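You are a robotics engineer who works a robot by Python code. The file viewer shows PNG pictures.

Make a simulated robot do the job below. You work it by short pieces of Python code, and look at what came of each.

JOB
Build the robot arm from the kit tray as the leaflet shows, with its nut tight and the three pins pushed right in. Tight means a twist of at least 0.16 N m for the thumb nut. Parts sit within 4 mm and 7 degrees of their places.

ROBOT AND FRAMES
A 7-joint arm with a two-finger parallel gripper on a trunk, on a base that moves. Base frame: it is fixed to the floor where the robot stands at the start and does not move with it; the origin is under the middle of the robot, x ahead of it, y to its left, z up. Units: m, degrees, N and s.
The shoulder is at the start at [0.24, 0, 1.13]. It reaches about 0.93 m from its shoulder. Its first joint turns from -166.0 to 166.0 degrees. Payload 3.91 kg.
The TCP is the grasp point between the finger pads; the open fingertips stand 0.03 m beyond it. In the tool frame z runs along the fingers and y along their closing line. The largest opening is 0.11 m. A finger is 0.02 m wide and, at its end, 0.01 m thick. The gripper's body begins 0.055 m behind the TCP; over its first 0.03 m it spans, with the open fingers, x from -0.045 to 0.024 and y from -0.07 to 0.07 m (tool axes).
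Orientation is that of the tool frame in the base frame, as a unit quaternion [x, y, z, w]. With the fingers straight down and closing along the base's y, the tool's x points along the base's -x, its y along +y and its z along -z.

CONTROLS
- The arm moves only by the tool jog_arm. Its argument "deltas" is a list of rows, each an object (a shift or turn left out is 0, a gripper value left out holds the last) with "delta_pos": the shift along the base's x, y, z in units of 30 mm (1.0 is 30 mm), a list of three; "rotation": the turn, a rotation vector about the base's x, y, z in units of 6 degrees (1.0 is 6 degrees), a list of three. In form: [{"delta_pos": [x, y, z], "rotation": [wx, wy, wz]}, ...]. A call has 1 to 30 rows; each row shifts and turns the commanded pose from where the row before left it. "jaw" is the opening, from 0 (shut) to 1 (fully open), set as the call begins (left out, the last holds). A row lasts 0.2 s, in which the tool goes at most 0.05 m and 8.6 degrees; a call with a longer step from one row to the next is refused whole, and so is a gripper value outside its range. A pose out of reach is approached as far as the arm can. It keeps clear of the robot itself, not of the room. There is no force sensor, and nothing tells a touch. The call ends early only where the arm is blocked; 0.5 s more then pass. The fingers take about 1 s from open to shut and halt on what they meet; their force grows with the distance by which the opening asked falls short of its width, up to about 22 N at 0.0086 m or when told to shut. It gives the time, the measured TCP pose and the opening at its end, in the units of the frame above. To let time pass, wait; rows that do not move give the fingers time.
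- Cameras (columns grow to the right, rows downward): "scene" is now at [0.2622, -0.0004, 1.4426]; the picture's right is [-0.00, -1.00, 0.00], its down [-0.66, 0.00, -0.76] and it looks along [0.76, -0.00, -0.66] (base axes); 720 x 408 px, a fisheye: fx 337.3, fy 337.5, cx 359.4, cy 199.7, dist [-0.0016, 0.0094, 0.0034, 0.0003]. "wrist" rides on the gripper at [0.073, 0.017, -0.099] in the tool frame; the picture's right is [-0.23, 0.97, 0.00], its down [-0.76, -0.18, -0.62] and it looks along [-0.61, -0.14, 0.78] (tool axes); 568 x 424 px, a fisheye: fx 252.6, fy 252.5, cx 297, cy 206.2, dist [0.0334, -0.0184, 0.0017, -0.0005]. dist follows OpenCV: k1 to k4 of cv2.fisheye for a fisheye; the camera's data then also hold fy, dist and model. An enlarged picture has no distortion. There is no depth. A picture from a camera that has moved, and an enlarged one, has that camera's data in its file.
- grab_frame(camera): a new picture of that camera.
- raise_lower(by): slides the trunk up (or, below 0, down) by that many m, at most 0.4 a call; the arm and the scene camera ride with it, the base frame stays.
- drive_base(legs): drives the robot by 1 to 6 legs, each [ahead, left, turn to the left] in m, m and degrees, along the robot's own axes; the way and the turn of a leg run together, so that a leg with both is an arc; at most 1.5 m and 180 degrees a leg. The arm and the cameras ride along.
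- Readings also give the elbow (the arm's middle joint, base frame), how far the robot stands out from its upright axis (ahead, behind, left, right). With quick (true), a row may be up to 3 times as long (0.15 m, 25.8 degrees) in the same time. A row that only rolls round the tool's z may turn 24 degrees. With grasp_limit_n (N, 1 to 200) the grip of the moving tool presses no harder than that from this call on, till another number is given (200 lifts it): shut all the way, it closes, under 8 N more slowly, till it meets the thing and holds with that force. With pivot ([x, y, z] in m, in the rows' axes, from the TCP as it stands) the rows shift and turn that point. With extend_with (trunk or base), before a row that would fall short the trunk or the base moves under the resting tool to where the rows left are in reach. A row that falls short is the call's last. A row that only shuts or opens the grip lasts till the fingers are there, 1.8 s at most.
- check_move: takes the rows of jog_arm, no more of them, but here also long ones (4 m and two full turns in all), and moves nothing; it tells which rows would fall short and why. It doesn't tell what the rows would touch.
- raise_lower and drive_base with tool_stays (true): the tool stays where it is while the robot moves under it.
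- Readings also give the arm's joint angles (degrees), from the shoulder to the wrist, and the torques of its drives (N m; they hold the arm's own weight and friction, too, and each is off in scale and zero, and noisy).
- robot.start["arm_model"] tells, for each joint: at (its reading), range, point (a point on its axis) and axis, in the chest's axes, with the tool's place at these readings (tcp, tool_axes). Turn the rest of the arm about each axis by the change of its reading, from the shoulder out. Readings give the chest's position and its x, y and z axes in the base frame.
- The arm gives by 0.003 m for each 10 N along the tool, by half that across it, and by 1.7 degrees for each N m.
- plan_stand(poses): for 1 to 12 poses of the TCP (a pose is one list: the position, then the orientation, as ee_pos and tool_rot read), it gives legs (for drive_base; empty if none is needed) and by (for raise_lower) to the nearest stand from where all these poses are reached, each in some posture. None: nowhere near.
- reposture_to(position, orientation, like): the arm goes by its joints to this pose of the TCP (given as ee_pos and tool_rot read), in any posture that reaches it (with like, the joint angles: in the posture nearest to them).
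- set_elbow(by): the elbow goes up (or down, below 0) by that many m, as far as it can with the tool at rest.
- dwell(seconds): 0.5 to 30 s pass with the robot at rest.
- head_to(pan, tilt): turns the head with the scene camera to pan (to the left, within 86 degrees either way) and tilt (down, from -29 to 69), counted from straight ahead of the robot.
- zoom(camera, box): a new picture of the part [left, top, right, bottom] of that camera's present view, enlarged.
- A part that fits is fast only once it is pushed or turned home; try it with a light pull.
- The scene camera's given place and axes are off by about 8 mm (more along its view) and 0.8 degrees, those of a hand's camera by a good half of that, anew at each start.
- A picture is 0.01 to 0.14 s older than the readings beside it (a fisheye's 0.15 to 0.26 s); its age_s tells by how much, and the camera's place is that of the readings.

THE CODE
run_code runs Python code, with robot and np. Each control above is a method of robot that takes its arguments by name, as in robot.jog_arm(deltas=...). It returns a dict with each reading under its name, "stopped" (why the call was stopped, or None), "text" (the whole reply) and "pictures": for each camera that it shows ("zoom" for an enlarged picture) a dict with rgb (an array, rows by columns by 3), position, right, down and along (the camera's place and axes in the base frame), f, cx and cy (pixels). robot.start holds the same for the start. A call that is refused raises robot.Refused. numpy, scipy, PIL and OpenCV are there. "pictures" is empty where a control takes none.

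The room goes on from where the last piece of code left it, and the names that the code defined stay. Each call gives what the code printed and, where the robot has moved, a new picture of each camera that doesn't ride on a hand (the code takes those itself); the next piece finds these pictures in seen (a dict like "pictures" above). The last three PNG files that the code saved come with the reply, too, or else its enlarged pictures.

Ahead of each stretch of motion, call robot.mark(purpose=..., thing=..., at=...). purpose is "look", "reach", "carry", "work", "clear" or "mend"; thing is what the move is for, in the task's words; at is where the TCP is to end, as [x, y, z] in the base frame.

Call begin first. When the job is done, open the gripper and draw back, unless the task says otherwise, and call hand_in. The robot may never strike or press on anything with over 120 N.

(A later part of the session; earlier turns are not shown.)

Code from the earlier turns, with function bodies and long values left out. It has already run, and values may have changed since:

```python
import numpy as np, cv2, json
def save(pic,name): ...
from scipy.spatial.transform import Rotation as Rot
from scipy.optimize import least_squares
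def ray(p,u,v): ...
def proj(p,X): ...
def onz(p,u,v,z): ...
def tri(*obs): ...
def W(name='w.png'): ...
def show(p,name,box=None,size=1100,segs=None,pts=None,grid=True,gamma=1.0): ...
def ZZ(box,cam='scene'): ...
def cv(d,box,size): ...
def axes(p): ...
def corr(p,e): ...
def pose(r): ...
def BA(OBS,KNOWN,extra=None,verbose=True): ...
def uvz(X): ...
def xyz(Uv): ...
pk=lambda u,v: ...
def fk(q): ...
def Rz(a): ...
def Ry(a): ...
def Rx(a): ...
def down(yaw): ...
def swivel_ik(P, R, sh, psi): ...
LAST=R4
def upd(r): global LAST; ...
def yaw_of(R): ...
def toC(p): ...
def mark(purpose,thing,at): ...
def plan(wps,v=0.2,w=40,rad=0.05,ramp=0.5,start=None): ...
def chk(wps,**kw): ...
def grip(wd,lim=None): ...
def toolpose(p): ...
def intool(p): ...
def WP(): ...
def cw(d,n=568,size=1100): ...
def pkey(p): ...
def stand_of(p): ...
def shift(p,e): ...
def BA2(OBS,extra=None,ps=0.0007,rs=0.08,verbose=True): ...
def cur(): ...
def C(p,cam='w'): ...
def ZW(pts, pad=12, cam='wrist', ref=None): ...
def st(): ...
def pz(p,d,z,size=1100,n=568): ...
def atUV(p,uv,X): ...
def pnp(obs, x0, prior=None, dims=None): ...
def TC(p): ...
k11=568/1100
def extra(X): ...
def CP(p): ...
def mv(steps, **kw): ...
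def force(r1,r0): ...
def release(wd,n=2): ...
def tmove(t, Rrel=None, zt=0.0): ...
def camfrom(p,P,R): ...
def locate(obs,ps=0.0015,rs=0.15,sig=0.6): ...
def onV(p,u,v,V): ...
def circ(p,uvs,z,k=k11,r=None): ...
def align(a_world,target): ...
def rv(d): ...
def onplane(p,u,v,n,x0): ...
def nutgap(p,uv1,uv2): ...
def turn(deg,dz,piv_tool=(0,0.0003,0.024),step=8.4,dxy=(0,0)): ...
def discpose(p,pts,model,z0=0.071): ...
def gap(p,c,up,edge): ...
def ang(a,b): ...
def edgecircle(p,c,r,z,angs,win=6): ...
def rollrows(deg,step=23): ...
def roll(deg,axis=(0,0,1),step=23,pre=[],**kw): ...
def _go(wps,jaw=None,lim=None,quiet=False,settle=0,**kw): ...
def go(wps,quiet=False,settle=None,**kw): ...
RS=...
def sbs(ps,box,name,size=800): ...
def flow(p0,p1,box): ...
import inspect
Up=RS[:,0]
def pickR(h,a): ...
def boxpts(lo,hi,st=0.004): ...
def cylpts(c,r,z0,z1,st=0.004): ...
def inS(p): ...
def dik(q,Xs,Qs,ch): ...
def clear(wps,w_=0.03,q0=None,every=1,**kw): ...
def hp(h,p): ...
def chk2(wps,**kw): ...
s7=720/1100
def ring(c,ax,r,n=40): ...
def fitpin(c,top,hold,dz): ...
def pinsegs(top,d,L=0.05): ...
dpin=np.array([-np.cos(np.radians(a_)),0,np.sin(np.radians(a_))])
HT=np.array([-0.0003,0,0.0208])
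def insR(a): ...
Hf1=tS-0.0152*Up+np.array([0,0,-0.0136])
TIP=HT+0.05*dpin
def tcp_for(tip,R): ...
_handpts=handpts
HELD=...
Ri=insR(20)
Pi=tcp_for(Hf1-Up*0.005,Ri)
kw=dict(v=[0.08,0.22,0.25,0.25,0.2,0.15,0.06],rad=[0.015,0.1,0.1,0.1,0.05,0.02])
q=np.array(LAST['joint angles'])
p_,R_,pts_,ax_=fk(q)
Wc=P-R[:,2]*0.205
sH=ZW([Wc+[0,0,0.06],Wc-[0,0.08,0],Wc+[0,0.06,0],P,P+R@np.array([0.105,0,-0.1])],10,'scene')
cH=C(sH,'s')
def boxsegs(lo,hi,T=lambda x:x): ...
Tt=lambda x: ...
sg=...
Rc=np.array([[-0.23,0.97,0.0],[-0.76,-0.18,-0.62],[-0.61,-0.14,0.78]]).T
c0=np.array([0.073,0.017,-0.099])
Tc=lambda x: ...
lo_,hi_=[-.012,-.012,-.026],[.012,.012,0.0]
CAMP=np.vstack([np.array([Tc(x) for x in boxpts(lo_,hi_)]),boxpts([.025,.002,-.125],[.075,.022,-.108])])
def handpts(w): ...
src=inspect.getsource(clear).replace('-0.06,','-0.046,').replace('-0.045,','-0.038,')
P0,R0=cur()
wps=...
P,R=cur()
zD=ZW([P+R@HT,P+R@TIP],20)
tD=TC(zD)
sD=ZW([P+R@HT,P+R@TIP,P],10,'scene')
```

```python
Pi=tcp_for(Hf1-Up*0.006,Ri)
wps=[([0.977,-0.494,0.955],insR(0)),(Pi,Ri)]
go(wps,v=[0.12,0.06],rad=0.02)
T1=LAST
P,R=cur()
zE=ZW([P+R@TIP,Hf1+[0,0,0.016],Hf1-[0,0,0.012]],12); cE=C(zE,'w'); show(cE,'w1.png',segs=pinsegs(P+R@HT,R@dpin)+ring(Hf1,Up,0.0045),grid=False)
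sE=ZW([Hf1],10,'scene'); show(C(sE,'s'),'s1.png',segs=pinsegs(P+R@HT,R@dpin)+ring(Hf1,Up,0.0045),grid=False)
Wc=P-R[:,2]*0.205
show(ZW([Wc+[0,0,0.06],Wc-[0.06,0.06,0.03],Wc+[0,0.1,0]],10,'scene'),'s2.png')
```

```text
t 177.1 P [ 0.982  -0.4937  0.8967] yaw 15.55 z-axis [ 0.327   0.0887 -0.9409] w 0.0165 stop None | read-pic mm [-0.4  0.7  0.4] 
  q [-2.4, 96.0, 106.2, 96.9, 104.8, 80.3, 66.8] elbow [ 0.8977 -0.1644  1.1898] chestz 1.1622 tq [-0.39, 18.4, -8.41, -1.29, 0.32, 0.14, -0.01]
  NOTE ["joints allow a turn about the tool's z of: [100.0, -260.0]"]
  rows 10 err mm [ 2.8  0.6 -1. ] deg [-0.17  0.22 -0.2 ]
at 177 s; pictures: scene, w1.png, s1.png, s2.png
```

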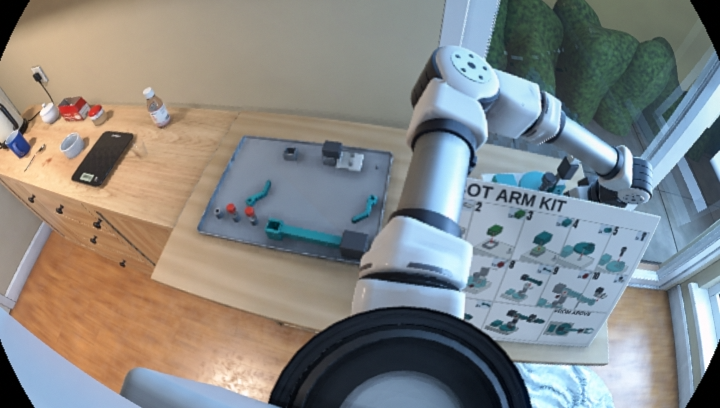

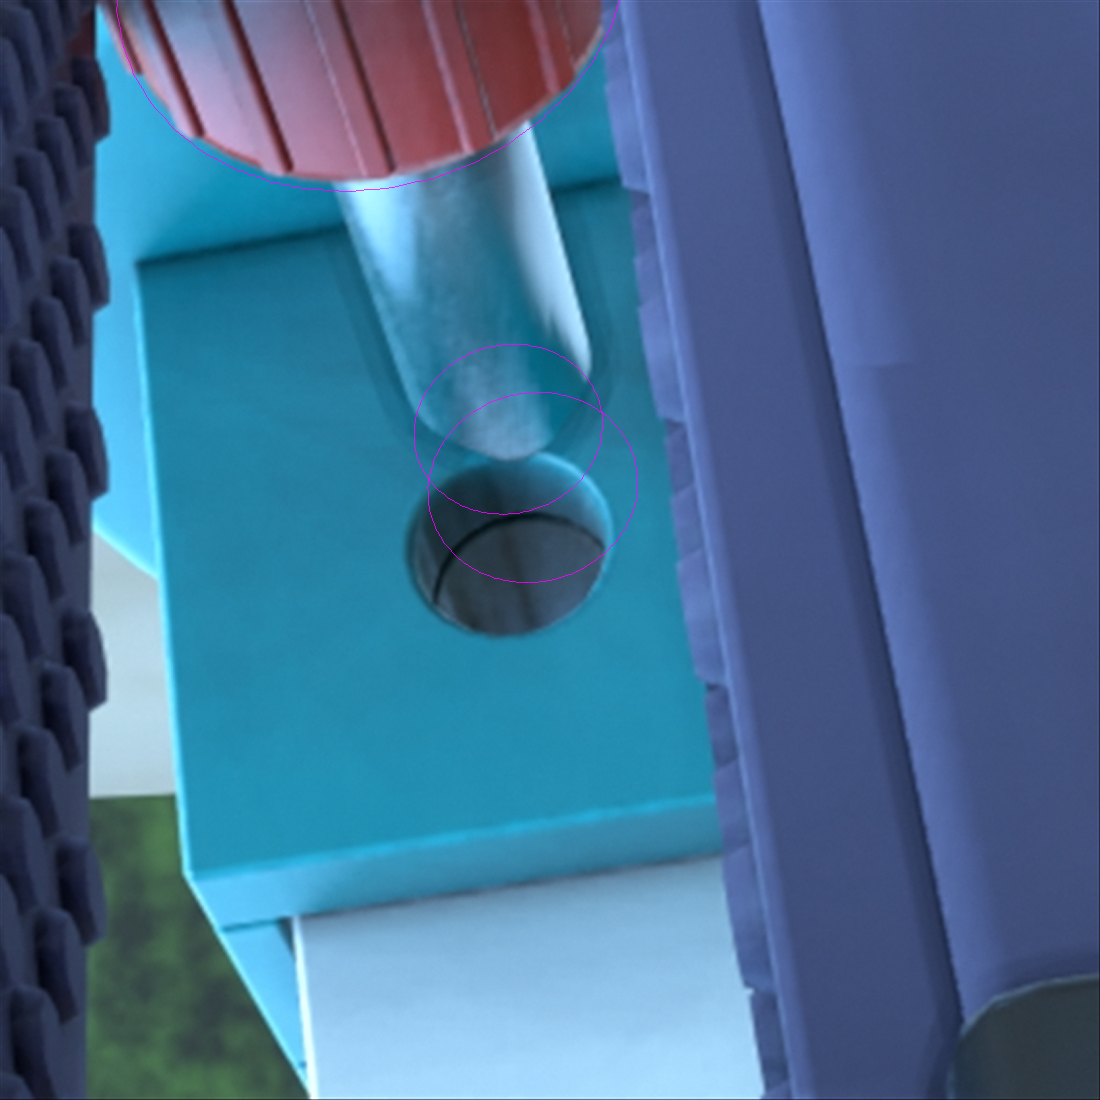

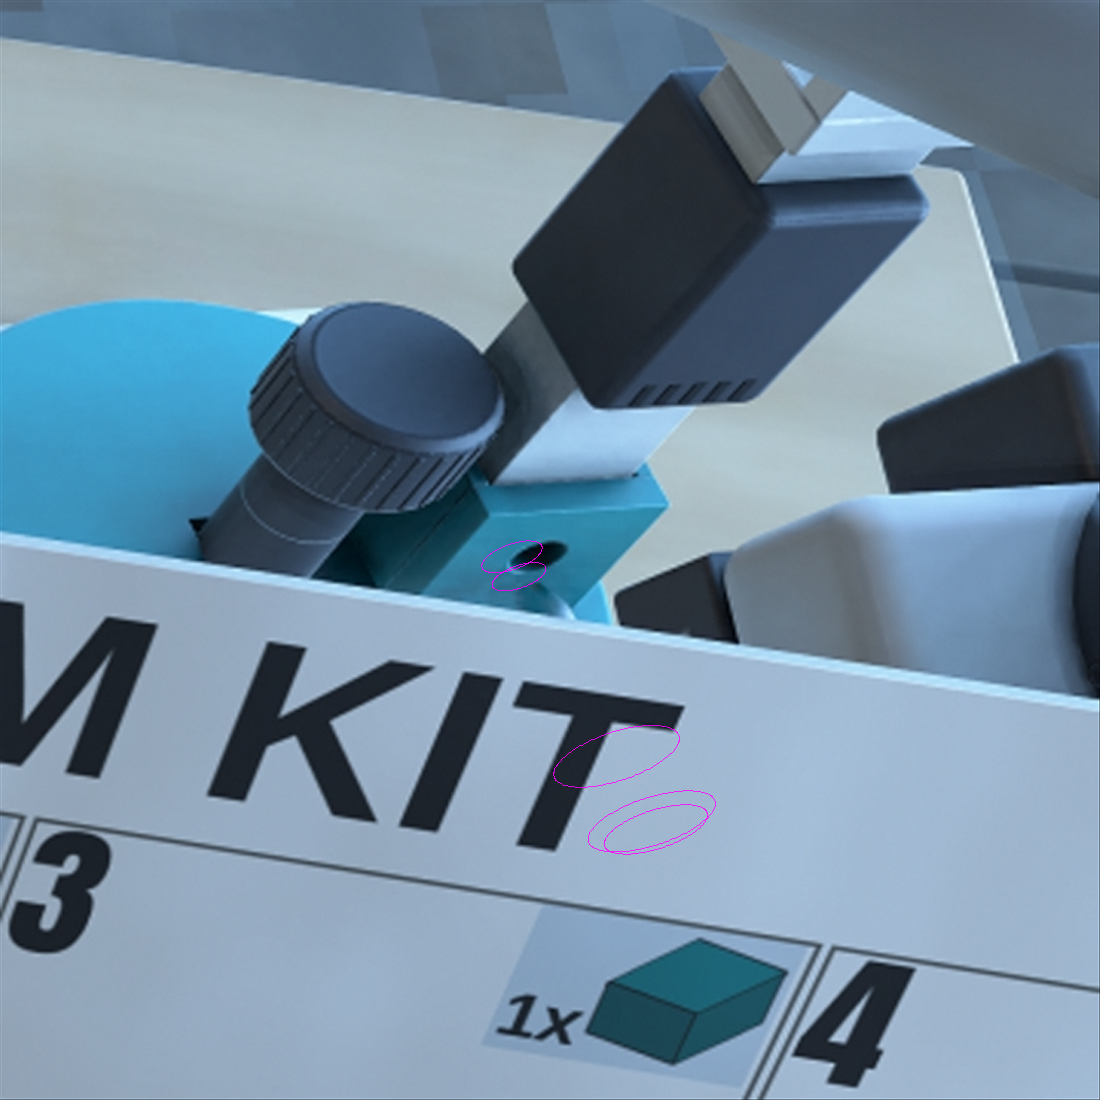

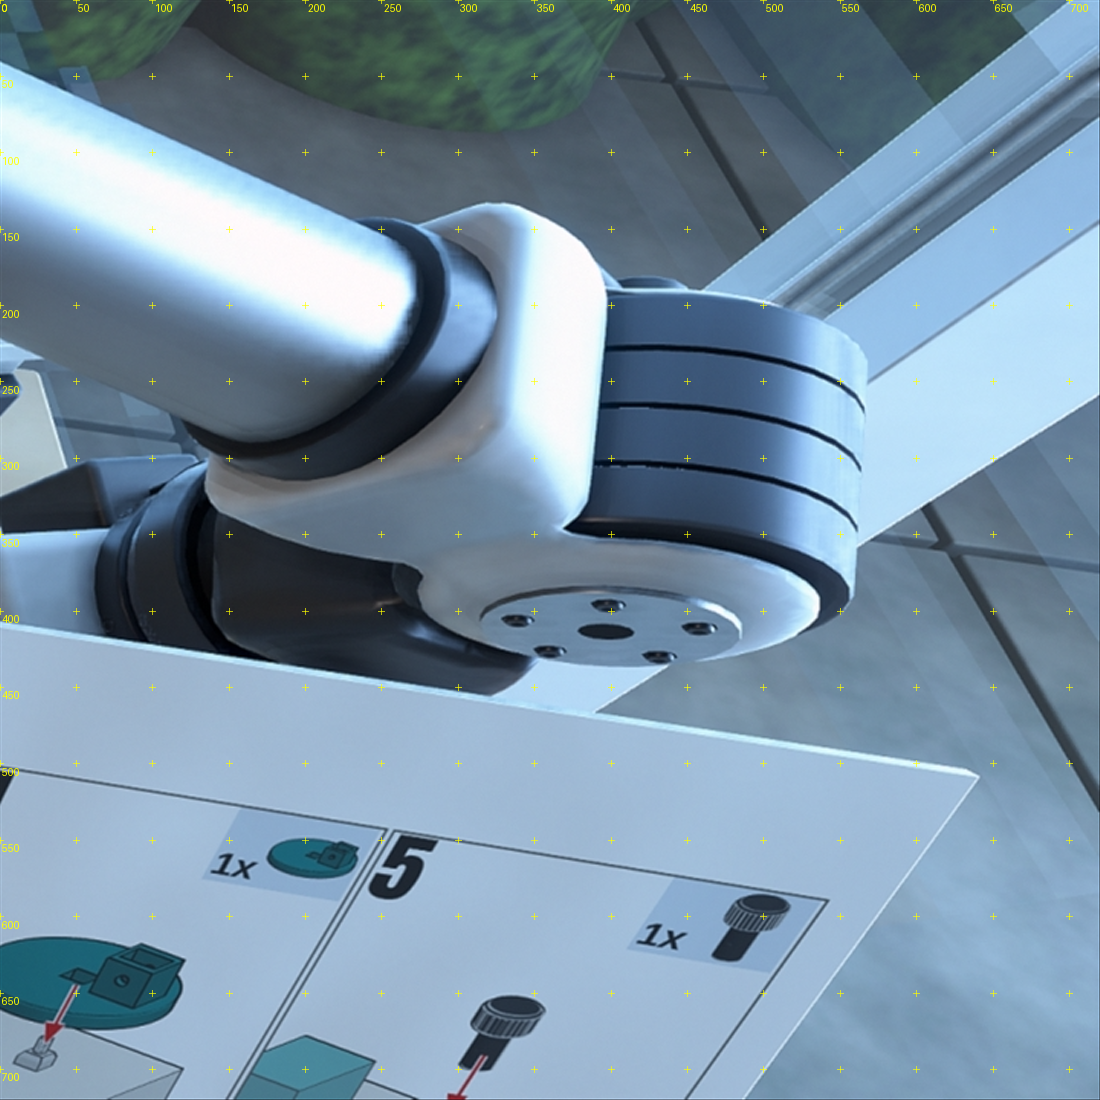

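```python
cs=C(sE,'s'); show(cs,'s1.png',box=[300,320,410,430],gamma=0.7)
Hh,e1=tri((cE,511*k11,543*k11),(cs,539*s7,556*s7)); Tp,e2=tri((cE,512*k11,428*k11),(cs,519*s7,573*s7))
print(Hh,e1,Tp,e2,'hole-tip in plate axes',RS.T@(Hh-Tp)*1e3, 'model tip',P+R@TIP)
# wrist only, from the socket's size
tE=TC(zE)
def fsock(x):
    Rr=Rot.from_rotvec(x[3:]).as_matrix()@RS; T=lambda p:x[:3]+Rr@np.array(p)
    pts=[([0,0,0],(511,543)),([0,-0.0153,0.0136],(189,877)),([0,-0.0153,-0.0166],(138,264)),([0.006,-0.0123,0.0136],(291,917))]
    r=np.concatenate([proj(cE,[T(p)])[0]/k11-np.array(uv) for p,uv in pts]); return np.r_[r/3,x[3:]/np.radians(0.5)]
s=least_squares(fsock,np.r_[Hf1,0,0,0]); print(s.x[:3],np.degrees(s.x[3:]),s.fun.round(1),RS.T@(s.x[:3]-(P+R@TIP))*1e3)
for g in (3,5,7,9):
    X=onplane(cE,511*k11,543*k11,Up,P+R@TIP+Up*g*1e-3); print(g,RS.T@(X-(P+R@TIP))*1e3, [round(float(x),1) for x in (RS.T@(onplane(cE,189*k11,877*k11,Up,X)-X)*1e3)],[round(float(x),1) for x in (RS.T@(onplane(cE,138*k11,264*k11,Up,X)-X)*1e3)])
```

```text
[ 1.0377 -0.4789  0.8823] [0.0001, 0.0001] [ 1.0378 -0.4783  0.8771] [0.0003, 0.0003] hole-tip in plate axes [-0.1883 -0.5712  5.2363] model tip [ 1.0372 -0.4784  0.8771]
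[ 1.0451 -0.4774  0.8782] [ 0.0514  0.2412 -0.2008] [-0.4 -2.3  0.9  0.9  1.1  0.8 -1.6  0.6  0.1  0.5 -0.4] [ 7.8939 -1.1595  1.106 ]
3 [ 3.     -0.7542  3.8381] [-0.0, -15.0, 12.7] [0.0, -15.0, -16.7]
5 [ 5.     -0.915   2.8573] [-0.0, -15.2, 12.9] [-0.0, -15.2, -16.9]
7 [ 7.     -1.0759  1.8766] [0.0, -15.4, 13.0] [-0.0, -15.4, -17.1]
9 [ 9.     -1.2367  0.8958] [0.0, -15.5, 13.2] [-0.0, -15.6, -17.3]
at 177 s; pictures: s1.png
```

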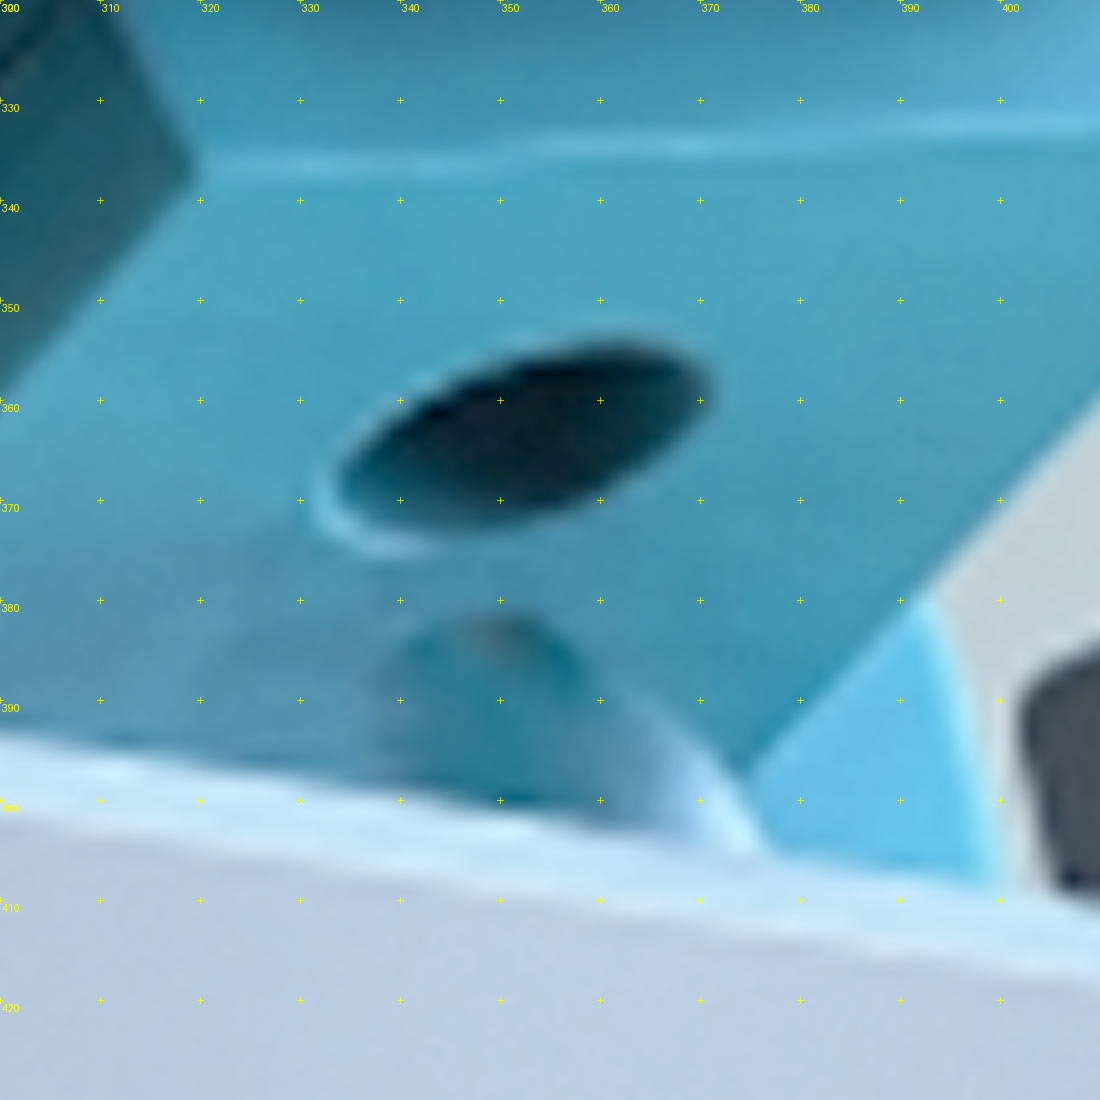

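```python
Hh,e1=tri((cE,511*k11,543*k11),(cs,351.5,364))
for uv in [(346,385),(345,384),(347,386)]:
    Tp,e2=tri((cE,512*k11,428*k11),(cs,*uv)); print(e1,e2,'hole-tip',RS.T@(Hh-Tp)*1e3)
```

```text
[0.0, 0.0] [0.0002, 0.0002] hole-tip [ 3.8317 -1.0799  3.4592]
[0.0, 0.0] [0.0002, 0.0002] hole-tip [ 3.3833 -1.0347  3.6768]
[0.0, 0.0] [0.0002, 0.0002] hole-tip [ 4.2794 -1.1251  3.2418]
at 177 s; pictures: none, as the robot has not moved
```

```python
def S_(x): return RS@np.array(x,float)*1e-3
mark('work','first pin into the turntable socket',P+S_([42,-1,3]))
sE0=sE
mv([(S_([2,-1.0,2.9]),None),(S_([8,-1.0,2.9]),None)],v=0.015,rad=0.001)
print(force(LAST,T1))
P,R=cur()
zE=ZW([P+R@TIP,Hf1+[0,0,0.016],Hf1-[0,0,0.012]],12); cE=C(zE,'w'); show(cE,'w1.png',grid=False)
sE=ZW([Hf1],10,'scene'); show(C(sE,'s'),'s1.png',box=[280,300,430,450],gamma=0.7)
```

```text
t 179.0 P [ 0.9889 -0.4926  0.8991] yaw 15.46 z-axis [ 0.3275  0.0899 -0.9406] w 0.0165 stop None | read-pic mm [1.2 0.3 0.7] 
  q [-2.5, 96.2, 106.0, 95.7, 104.4, 80.2, 68.1] elbow [ 0.8976 -0.1641  1.1943] chestz 1.1622 tq [-0.31, 18.33, -8.28, -1.1, 0.34, 0.11, -0.04]
  NOTE ["joints allow a turn about the tool's z of: [100.0, -260.0]"]
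  rows 6 err mm [-1.  -0.  -0.5] deg [ 0.1  -0.02 -0.09]
[ 0.42 -0.11  0.32  0.05  0.12 -0.  ]
at 179 s; pictures: scene, w1.png, s1.png
```

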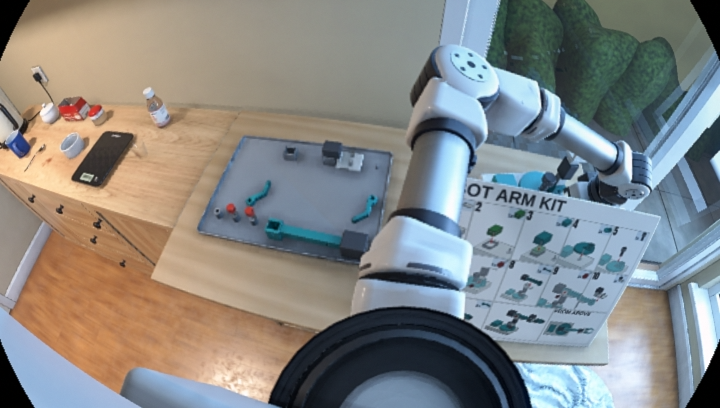

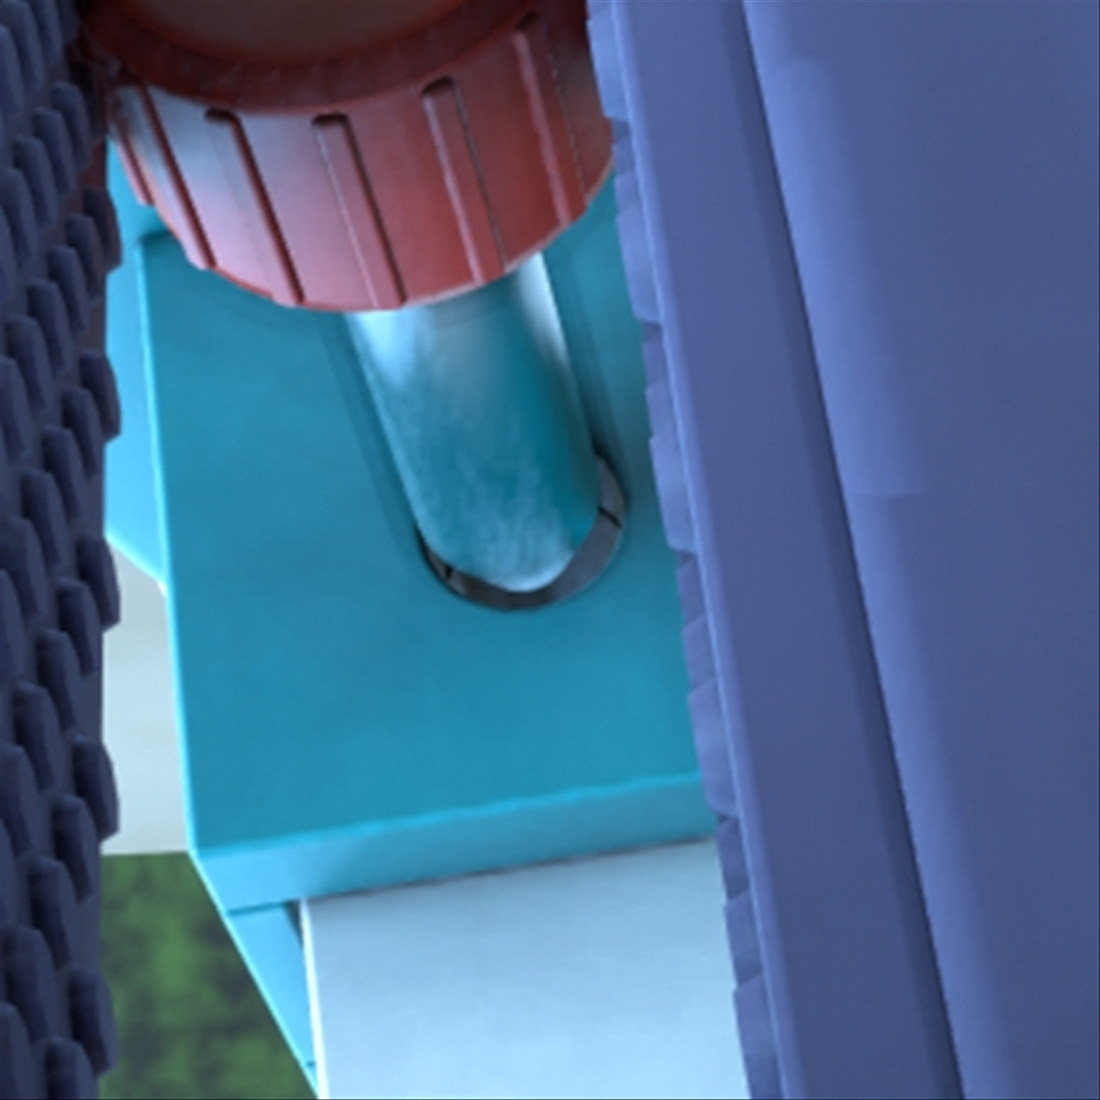

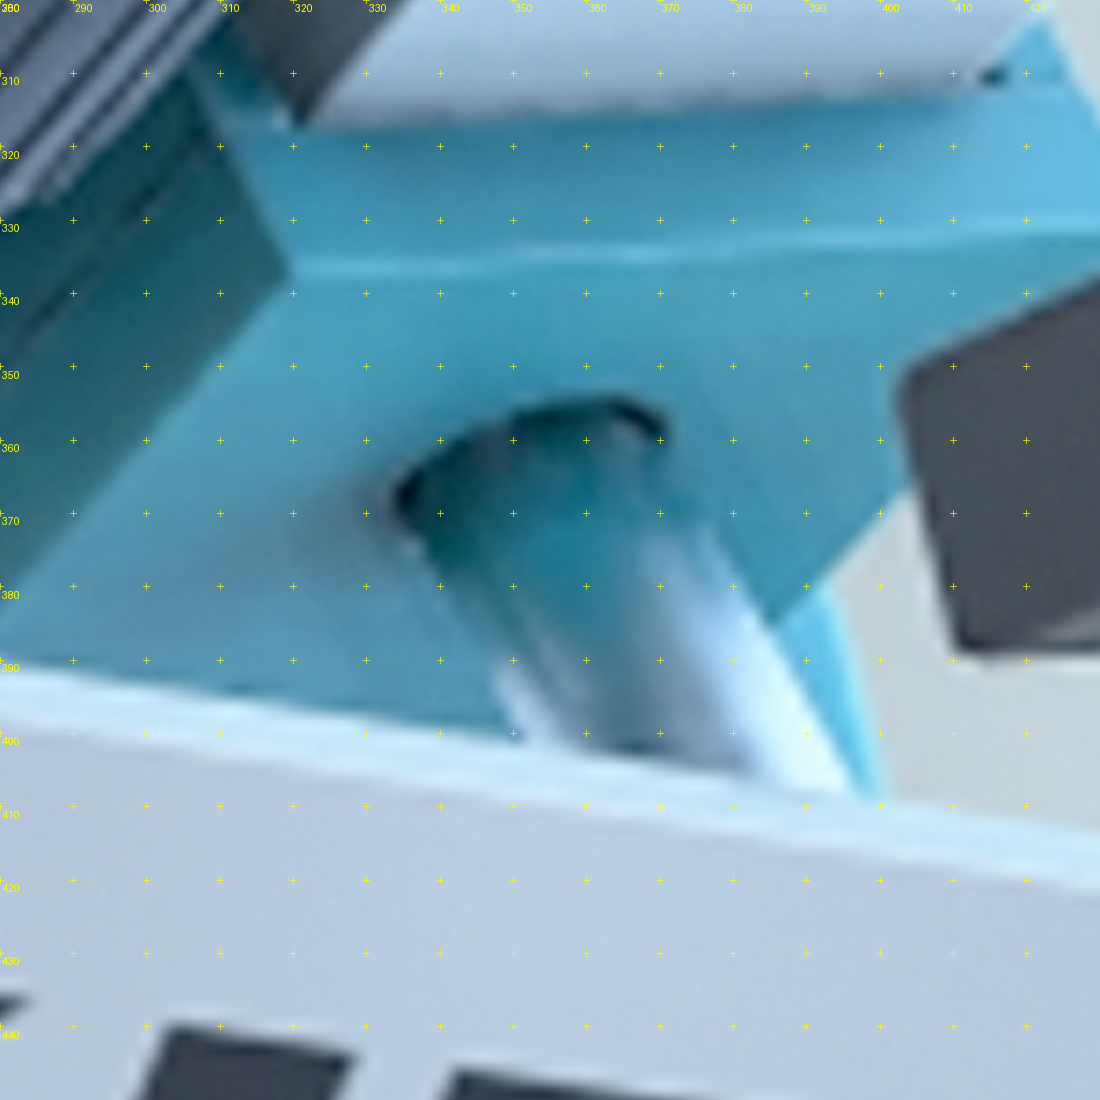

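```python
sE0=sE; T1=LAST
mv([(S_([24,0,0]),None)],v=0.02)
print(RS.T@force(LAST,T1)[:3])
P,R=cur()
zE=ZW([P+R@HT,Hf1+[0,0,0.016],Hf1-[0,0,0.012]],12); cE=C(zE,'w'); show(cE,'w1.png',grid=False)
sE=ZW([Hf1],10,'scene'); show(C(sE,'s'),'s1.png',gamma=0.7)
print('nut shift px',flow(sE0,sE,[170,200,290,320]))
```

```text
t 181.5 P [ 1.0103 -0.4869  0.8995] yaw 15.74 z-axis [ 0.3268  0.0922 -0.9406] w 0.0166 stop None | read-pic mm [1.5 1.3 0. ] 
  q [-3.0, 96.0, 106.2, 92.6, 104.1, 79.3, 71.4] elbow [ 0.9004 -0.1617  1.1895] chestz 1.1622 tq [0.27, 18.91, -9.09, -1.63, 0.79, -0.57, 0.06]
  NOTE ["joints allow a turn about the tool's z of: [100.0, -270.0]"]
  rows 9 err mm [-1.7 -0.9  0.3] deg [0.05 0.02 0.28]
[-1.5152  3.2846  0.1033]
nut shift px [ 0.279  -1.1215]
at 182 s; pictures: scene, w1.png, s1.png
```

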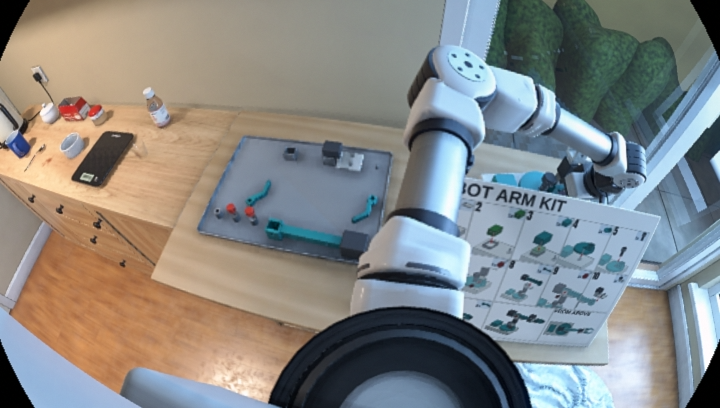

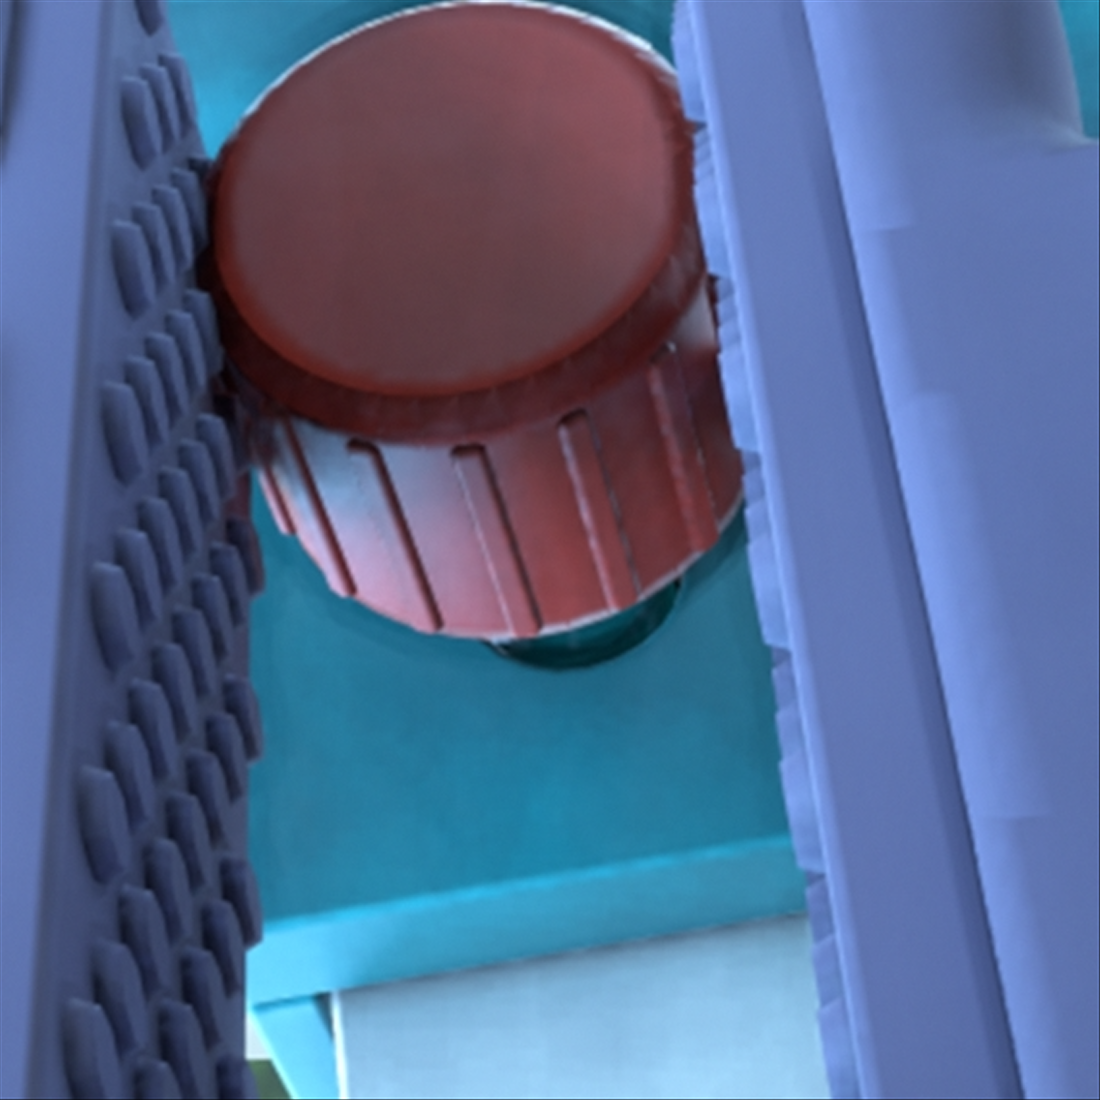

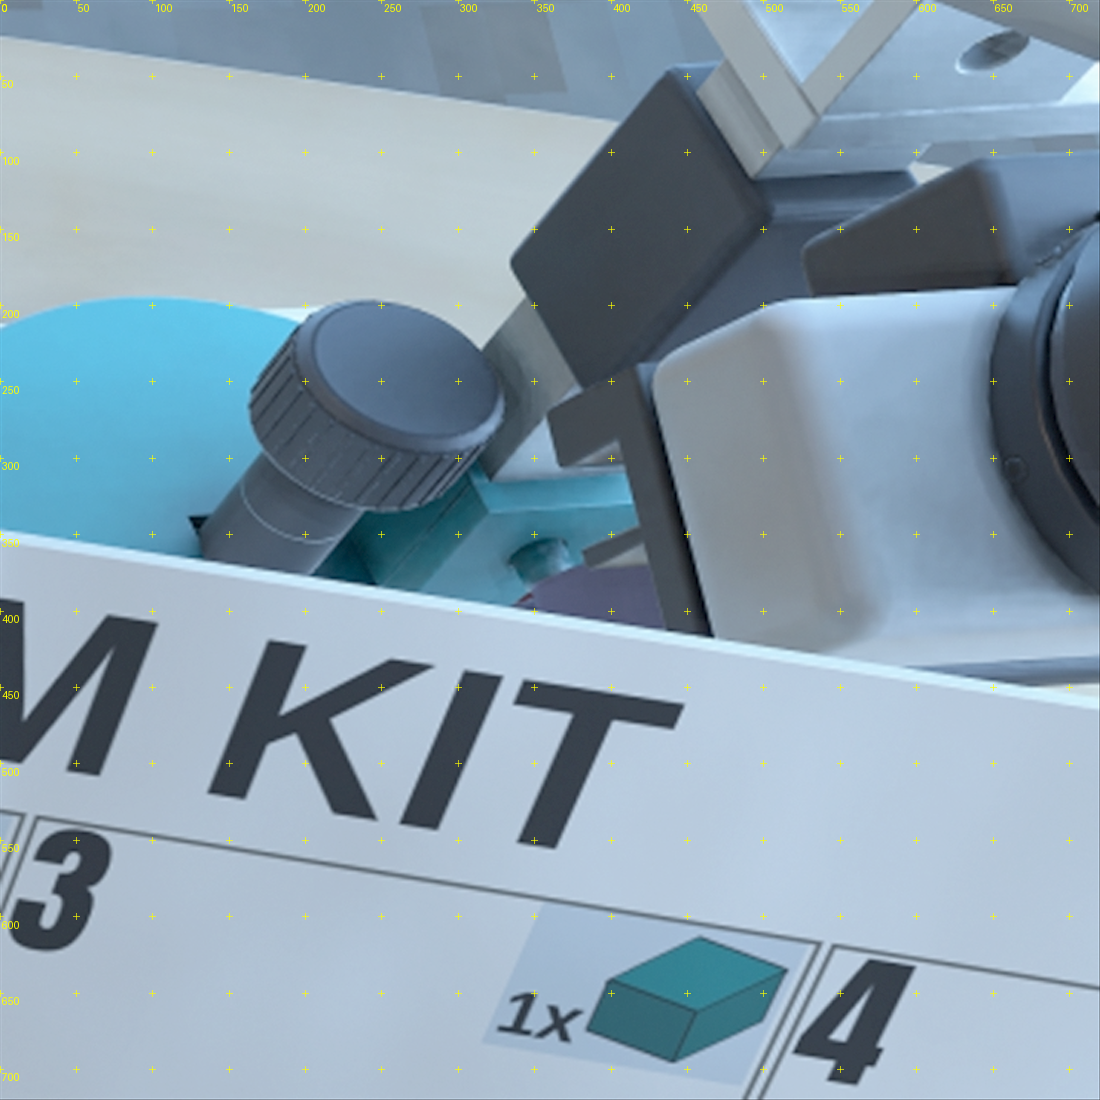

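```python
tE=TC(zE)
up_t=np.array([-np.sin(np.radians(20)),0,-np.cos(np.radians(20))])
def gap_est(t,rim,edge,HT=HT,d=dpin,up=up_t,dz=0.0131):
    # hole's top rim and socket's top edge, on planes through the pin axis
    out=[]
    for uv,off in ((rim,0.0044),(edge,dz)):
        if uv is None: continue
        X=onplane(t,uv[0]*k11,uv[1]*k11,up,HT+up*off); out.append(((X-HT)@d-0.014,X[1]))
    return (np.array(out)*1e3).round(1)
print(gap_est(tE,(583,667),(600,866)))
show(tE,'w1.png',segs=pinsegs(HT,dpin)+ring(HT+dpin*0.023,dpin,0.0044),grid=False)
print('disc left',flow(sE0,sE,[20,180,150,230]),'block',flow(sE0,sE,[330,60,450,200]),'counter corner',flow(sE0,sE,[20,10,300,80]))
```

```text
[[9.9 0.4]
 [9.2 0.2]]
disc left [-0.4404 -1.7659] block [-1.7534 -1.9307] counter corner [ 4.7658 -0.1847]
at 182 s; pictures: w1.png
```

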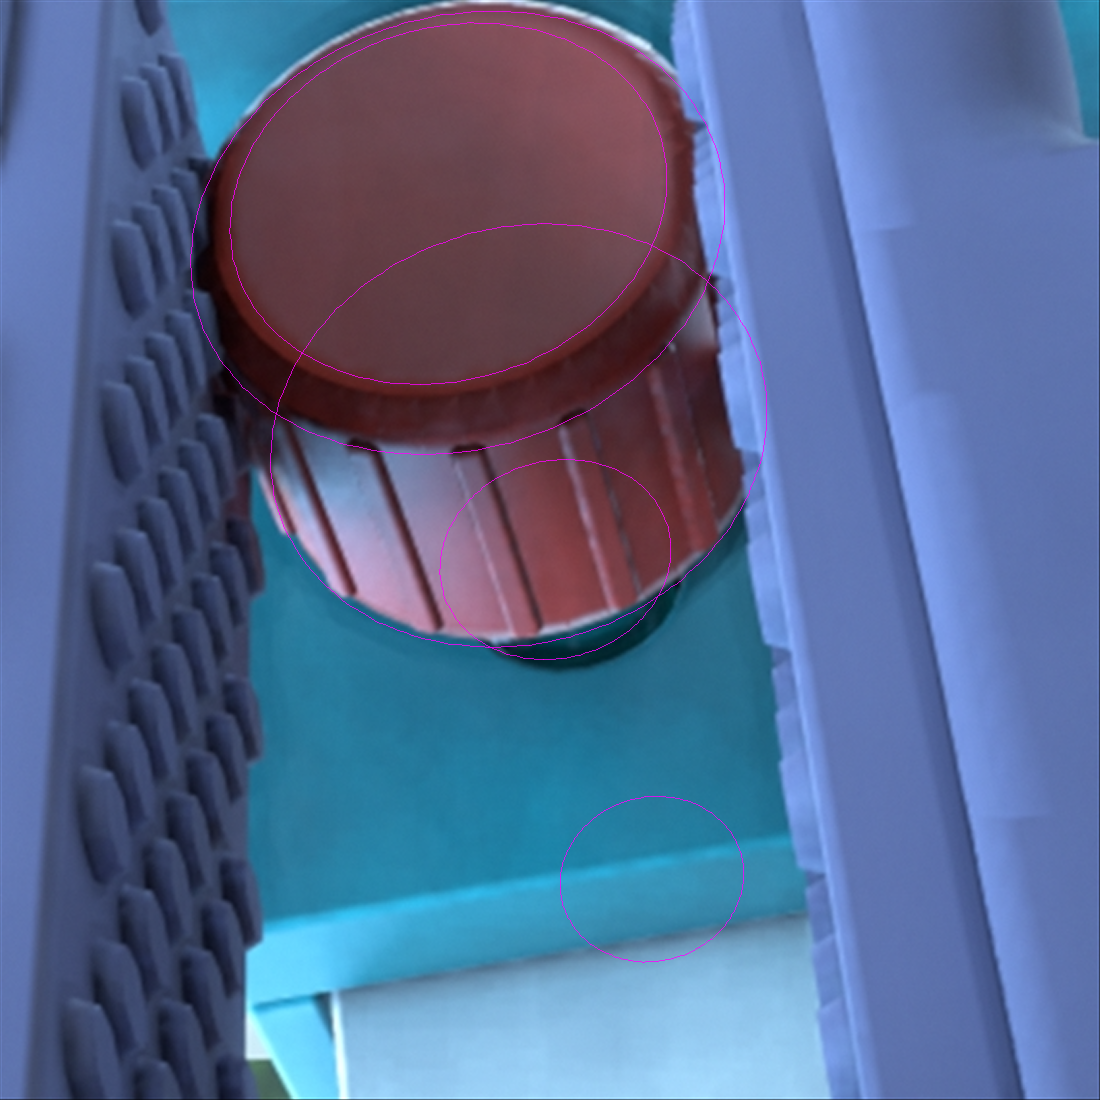

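```python
def pivot_step(dS,deg,h=np.array([-0.005,0,0.0225]),axis=None):
    P,R=cur(); ax=RS[:,1] if axis is None else axis; rvv=-ax*deg; R2=Rot.from_rotvec(np.radians(rvv)).as_matrix()@R
    return (S_(dS)+R@h-R2@h,rvv)
sE0=sE
mv([pivot_step([5,0.6,0],3.0),pivot_step([10.5,0.6,0],3.0)],v=0.012,rad=0.001,w=6)
print(RS.T@force(LAST,T1)[:3])
P,R=cur()
zE=ZW([P+R@HT,Hf1+[0,0,0.016],Hf1-[0,0,0.012]],14); tE=TC(zE); show(tE,'w1.png',segs=pinsegs(HT,dpin),grid=False)
sE=ZW([Hf1],10,'scene'); show(C(sE,'s'),'s1.png',gamma=0.7)
print('nut shift px',flow(sE0,sE,[170,200,290,320]))
```

```text
t 183.8 P [ 1.0209 -0.4838  0.8994] yaw 16.08 z-axis [ 0.3721  0.1056 -0.9222] w 0.0166 stop None | read-pic mm [-0.2  0.1 -0.5] 
  q [-2.7, 96.5, 107.4, 92.5, 106.4, 79.0, 70.2] elbow [ 0.8992 -0.162   1.1928] chestz 1.1622 tq [-1.51, 19.94, -7.94, -2.8, 1.22, 0.09, 0.09]
  NOTE ["joints allow a turn about the tool's z of: [100.0, -270.0]"]
  rows 8 err mm [ 1.6 -0.1  0.6] deg [-0.13  0.06  0.34]
[-4.3996  1.6045  0.0152]
nut shift px [-0.349  -1.8857]
at 184 s; pictures: scene, w1.png, s1.png
```

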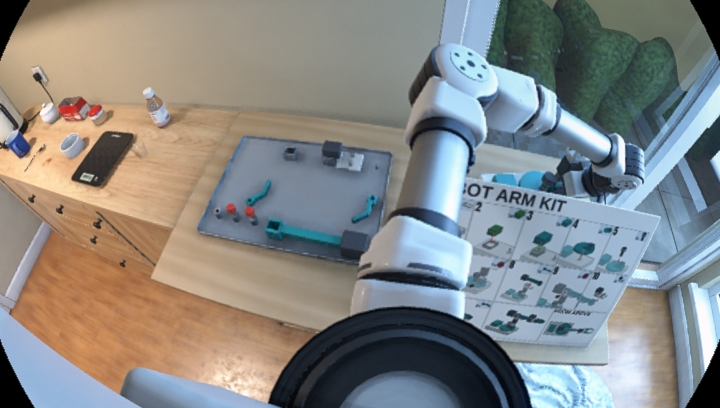

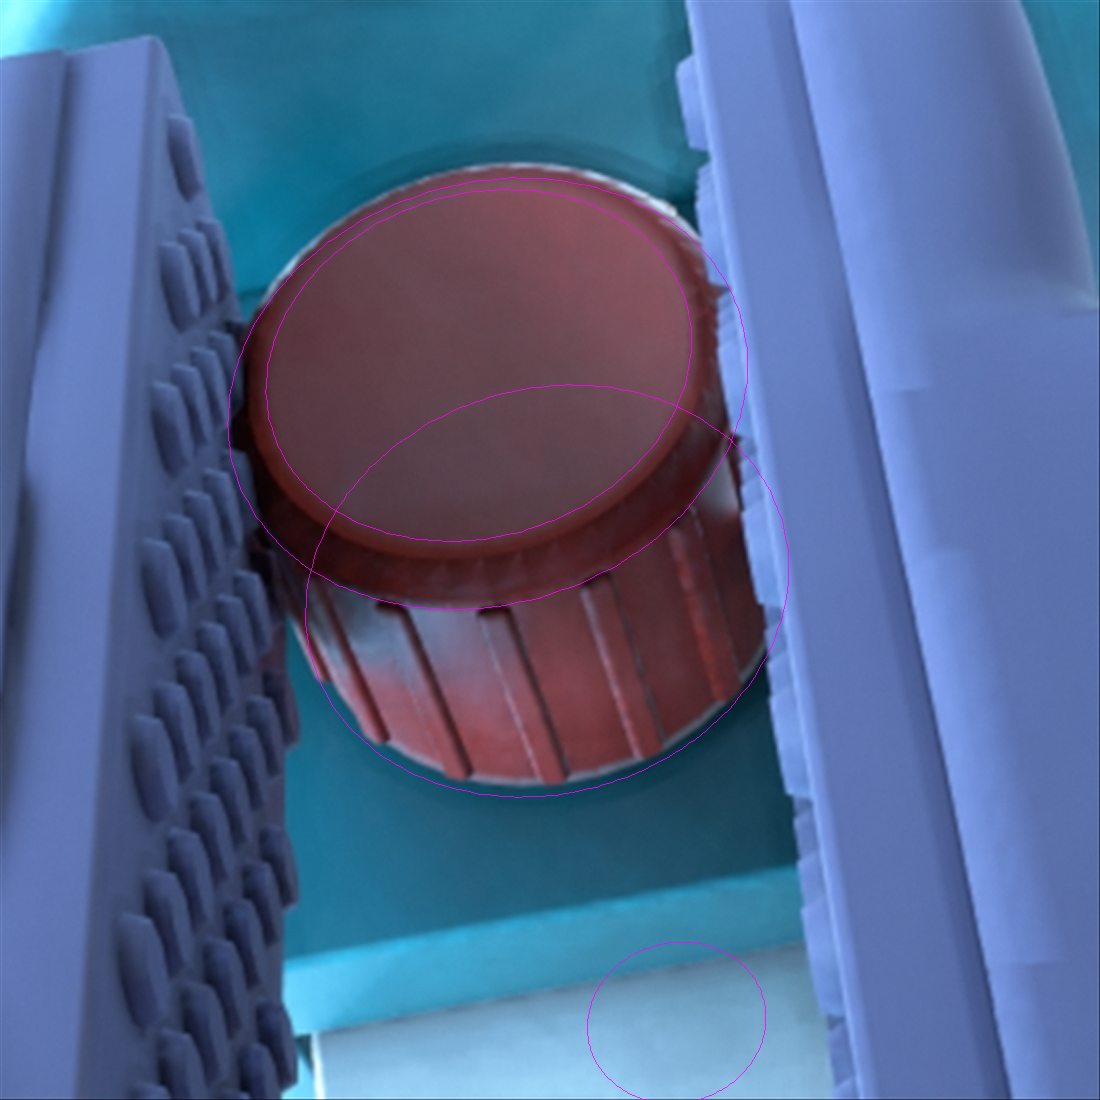

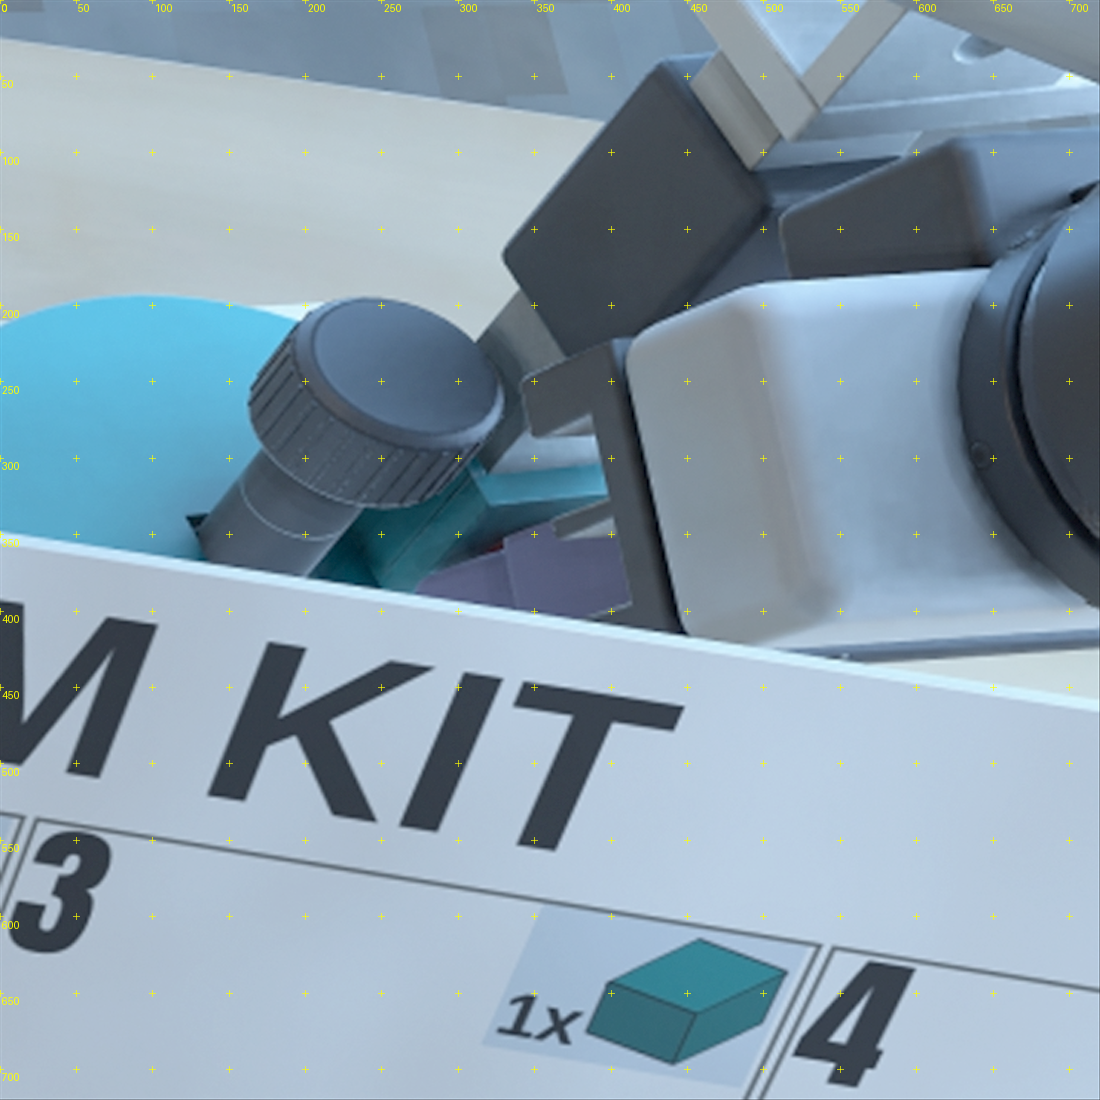

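```python
def dvec(a): return np.array([-np.cos(np.radians(a)),0,np.sin(np.radians(a))]),np.array([-np.sin(np.radians(a)),0,-np.cos(np.radians(a))])
def fithead(t,top_pts,under_pts,x0):
    # top: points on the rim at l=0.0015 r=0.009 (silhouette), under: points on the head's under edge
    def f(x):
        d,u=dvec(x[2]); H=np.array([x[0],0,x[1]]); r=[]
        for pts,l in ((top_pts,0.0012),(under_pts,0.014)):
            for uv in pts:
                X=onplane(t,uv[0]*k11,uv[1]*k11,d,H+d*l); r.append((np.linalg.norm(X-H-d*l)-0.009)*1e3)
        return np.r_[np.array(r)/0.05,(x[0]-x0[0])/0.001,(x[1]-x0[1])/0.001]
    s=least_squares(f,x0); return s.x,s.fun.round(1)
x,r=fithead(tE,[(520,163),(400,190),(640,197),(460,602)],[(510,785),(690,735),(410,757)],[HT[0],HT[2],22]); print(x,r)
for a in (22,23):
    d,u=dvec(a); print(a,gap_est(tE,None,(600,903),np.array([x[0],0,x[1]]),d,u))
show(tE,'w1.png',box=[120,300,440,568],gamma=0.6)
```

```text
[-0.0008  0.0217 21.5375] [ 2.5 -0.3 -2.8 -0.5 -0.1  2.3 -1.6 -0.5  0.9]
22 [[2.  0.3]]
23 [[2.3 0.2]]
at 184 s; pictures: w1.png
```

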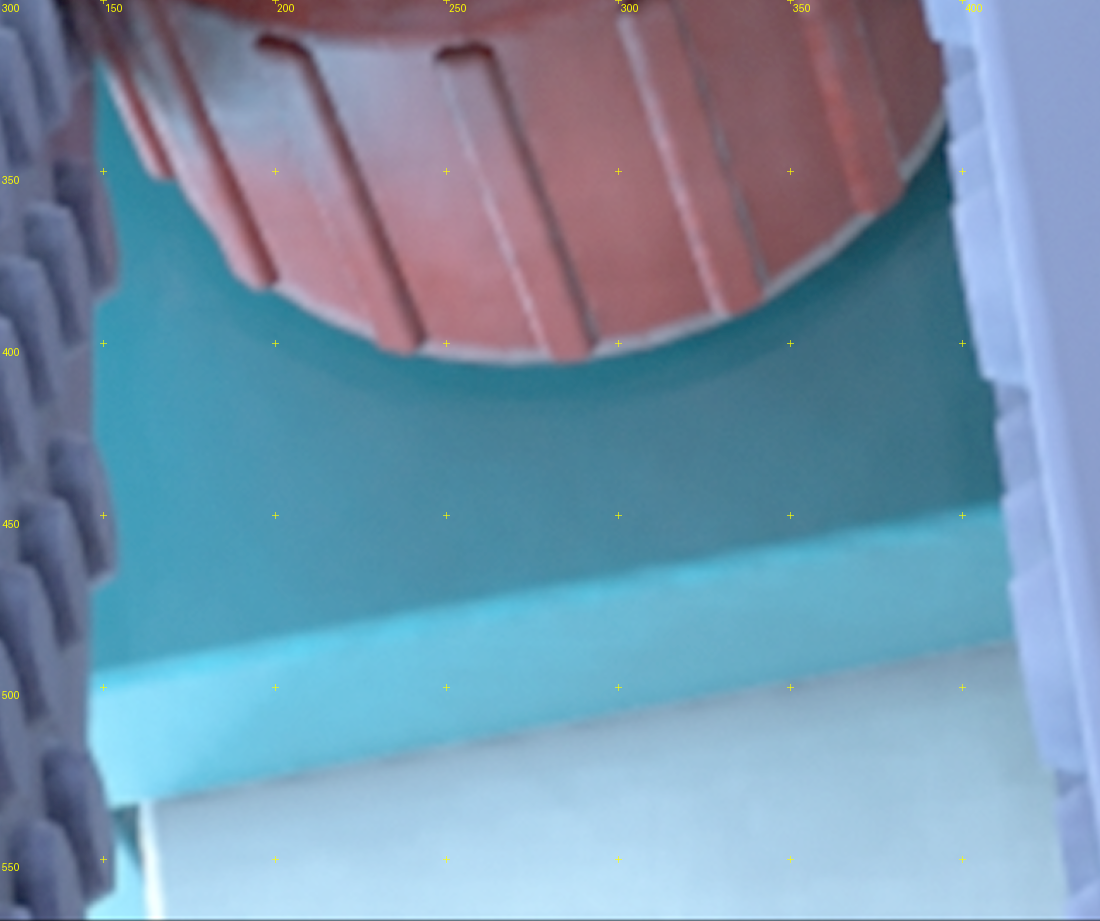

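```python
sE0=sE; zE0=zE
mv([(S_([2.5,0.3,0]),None)],v=0.008)
print(RS.T@force(LAST,T1)[:3])
def rezoom(z,cam):
    return ZZ(z['box'],cam) if 'box' in z else None
P,R=cur()
zE=ZW([P+R@HT,Hf1+[0,0,0.016],Hf1-[0,0,0.012]],14); tE=TC(zE); show(tE,'w1.png',segs=pinsegs(HT,dpin),grid=False)
sE=ZW([Hf1],10,'scene'); show(C(sE,'s'),'s1.png',gamma=0.7)
print('nut shift px',flow(sE0,sE,[170,200,290,320]),'leaflet',flow(sE0,sE,[130,420,450,560]))
```

```text
t 185.3 P [ 1.0217 -0.4837  0.8987] yaw 15.90 z-axis [ 0.3729  0.1017 -0.9223] w 0.0165 stop None | read-pic mm [ 0.7  0.7 -0.3] 
  q [-2.9, 96.5, 107.4, 92.5, 106.4, 78.7, 70.4] elbow [ 0.9009 -0.1574  1.1933] chestz 1.1622 tq [-3.12, 19.93, -7.53, -3.29, 1.36, 0.57, 0.14]
  NOTE ["joints allow a turn about the tool's z of: [100.0, -270.0]"]
  rows 4 err mm [-1.5 -0.8 -0.7] deg [-0.17 -0.03 -0.18]
[-5.8851 -0.7506 -0.3247]
nut shift px [ 0.7521 -0.5223] leaflet [ 0.3339 -0.9792]
at 185 s; pictures: scene, w1.png, s1.png
```

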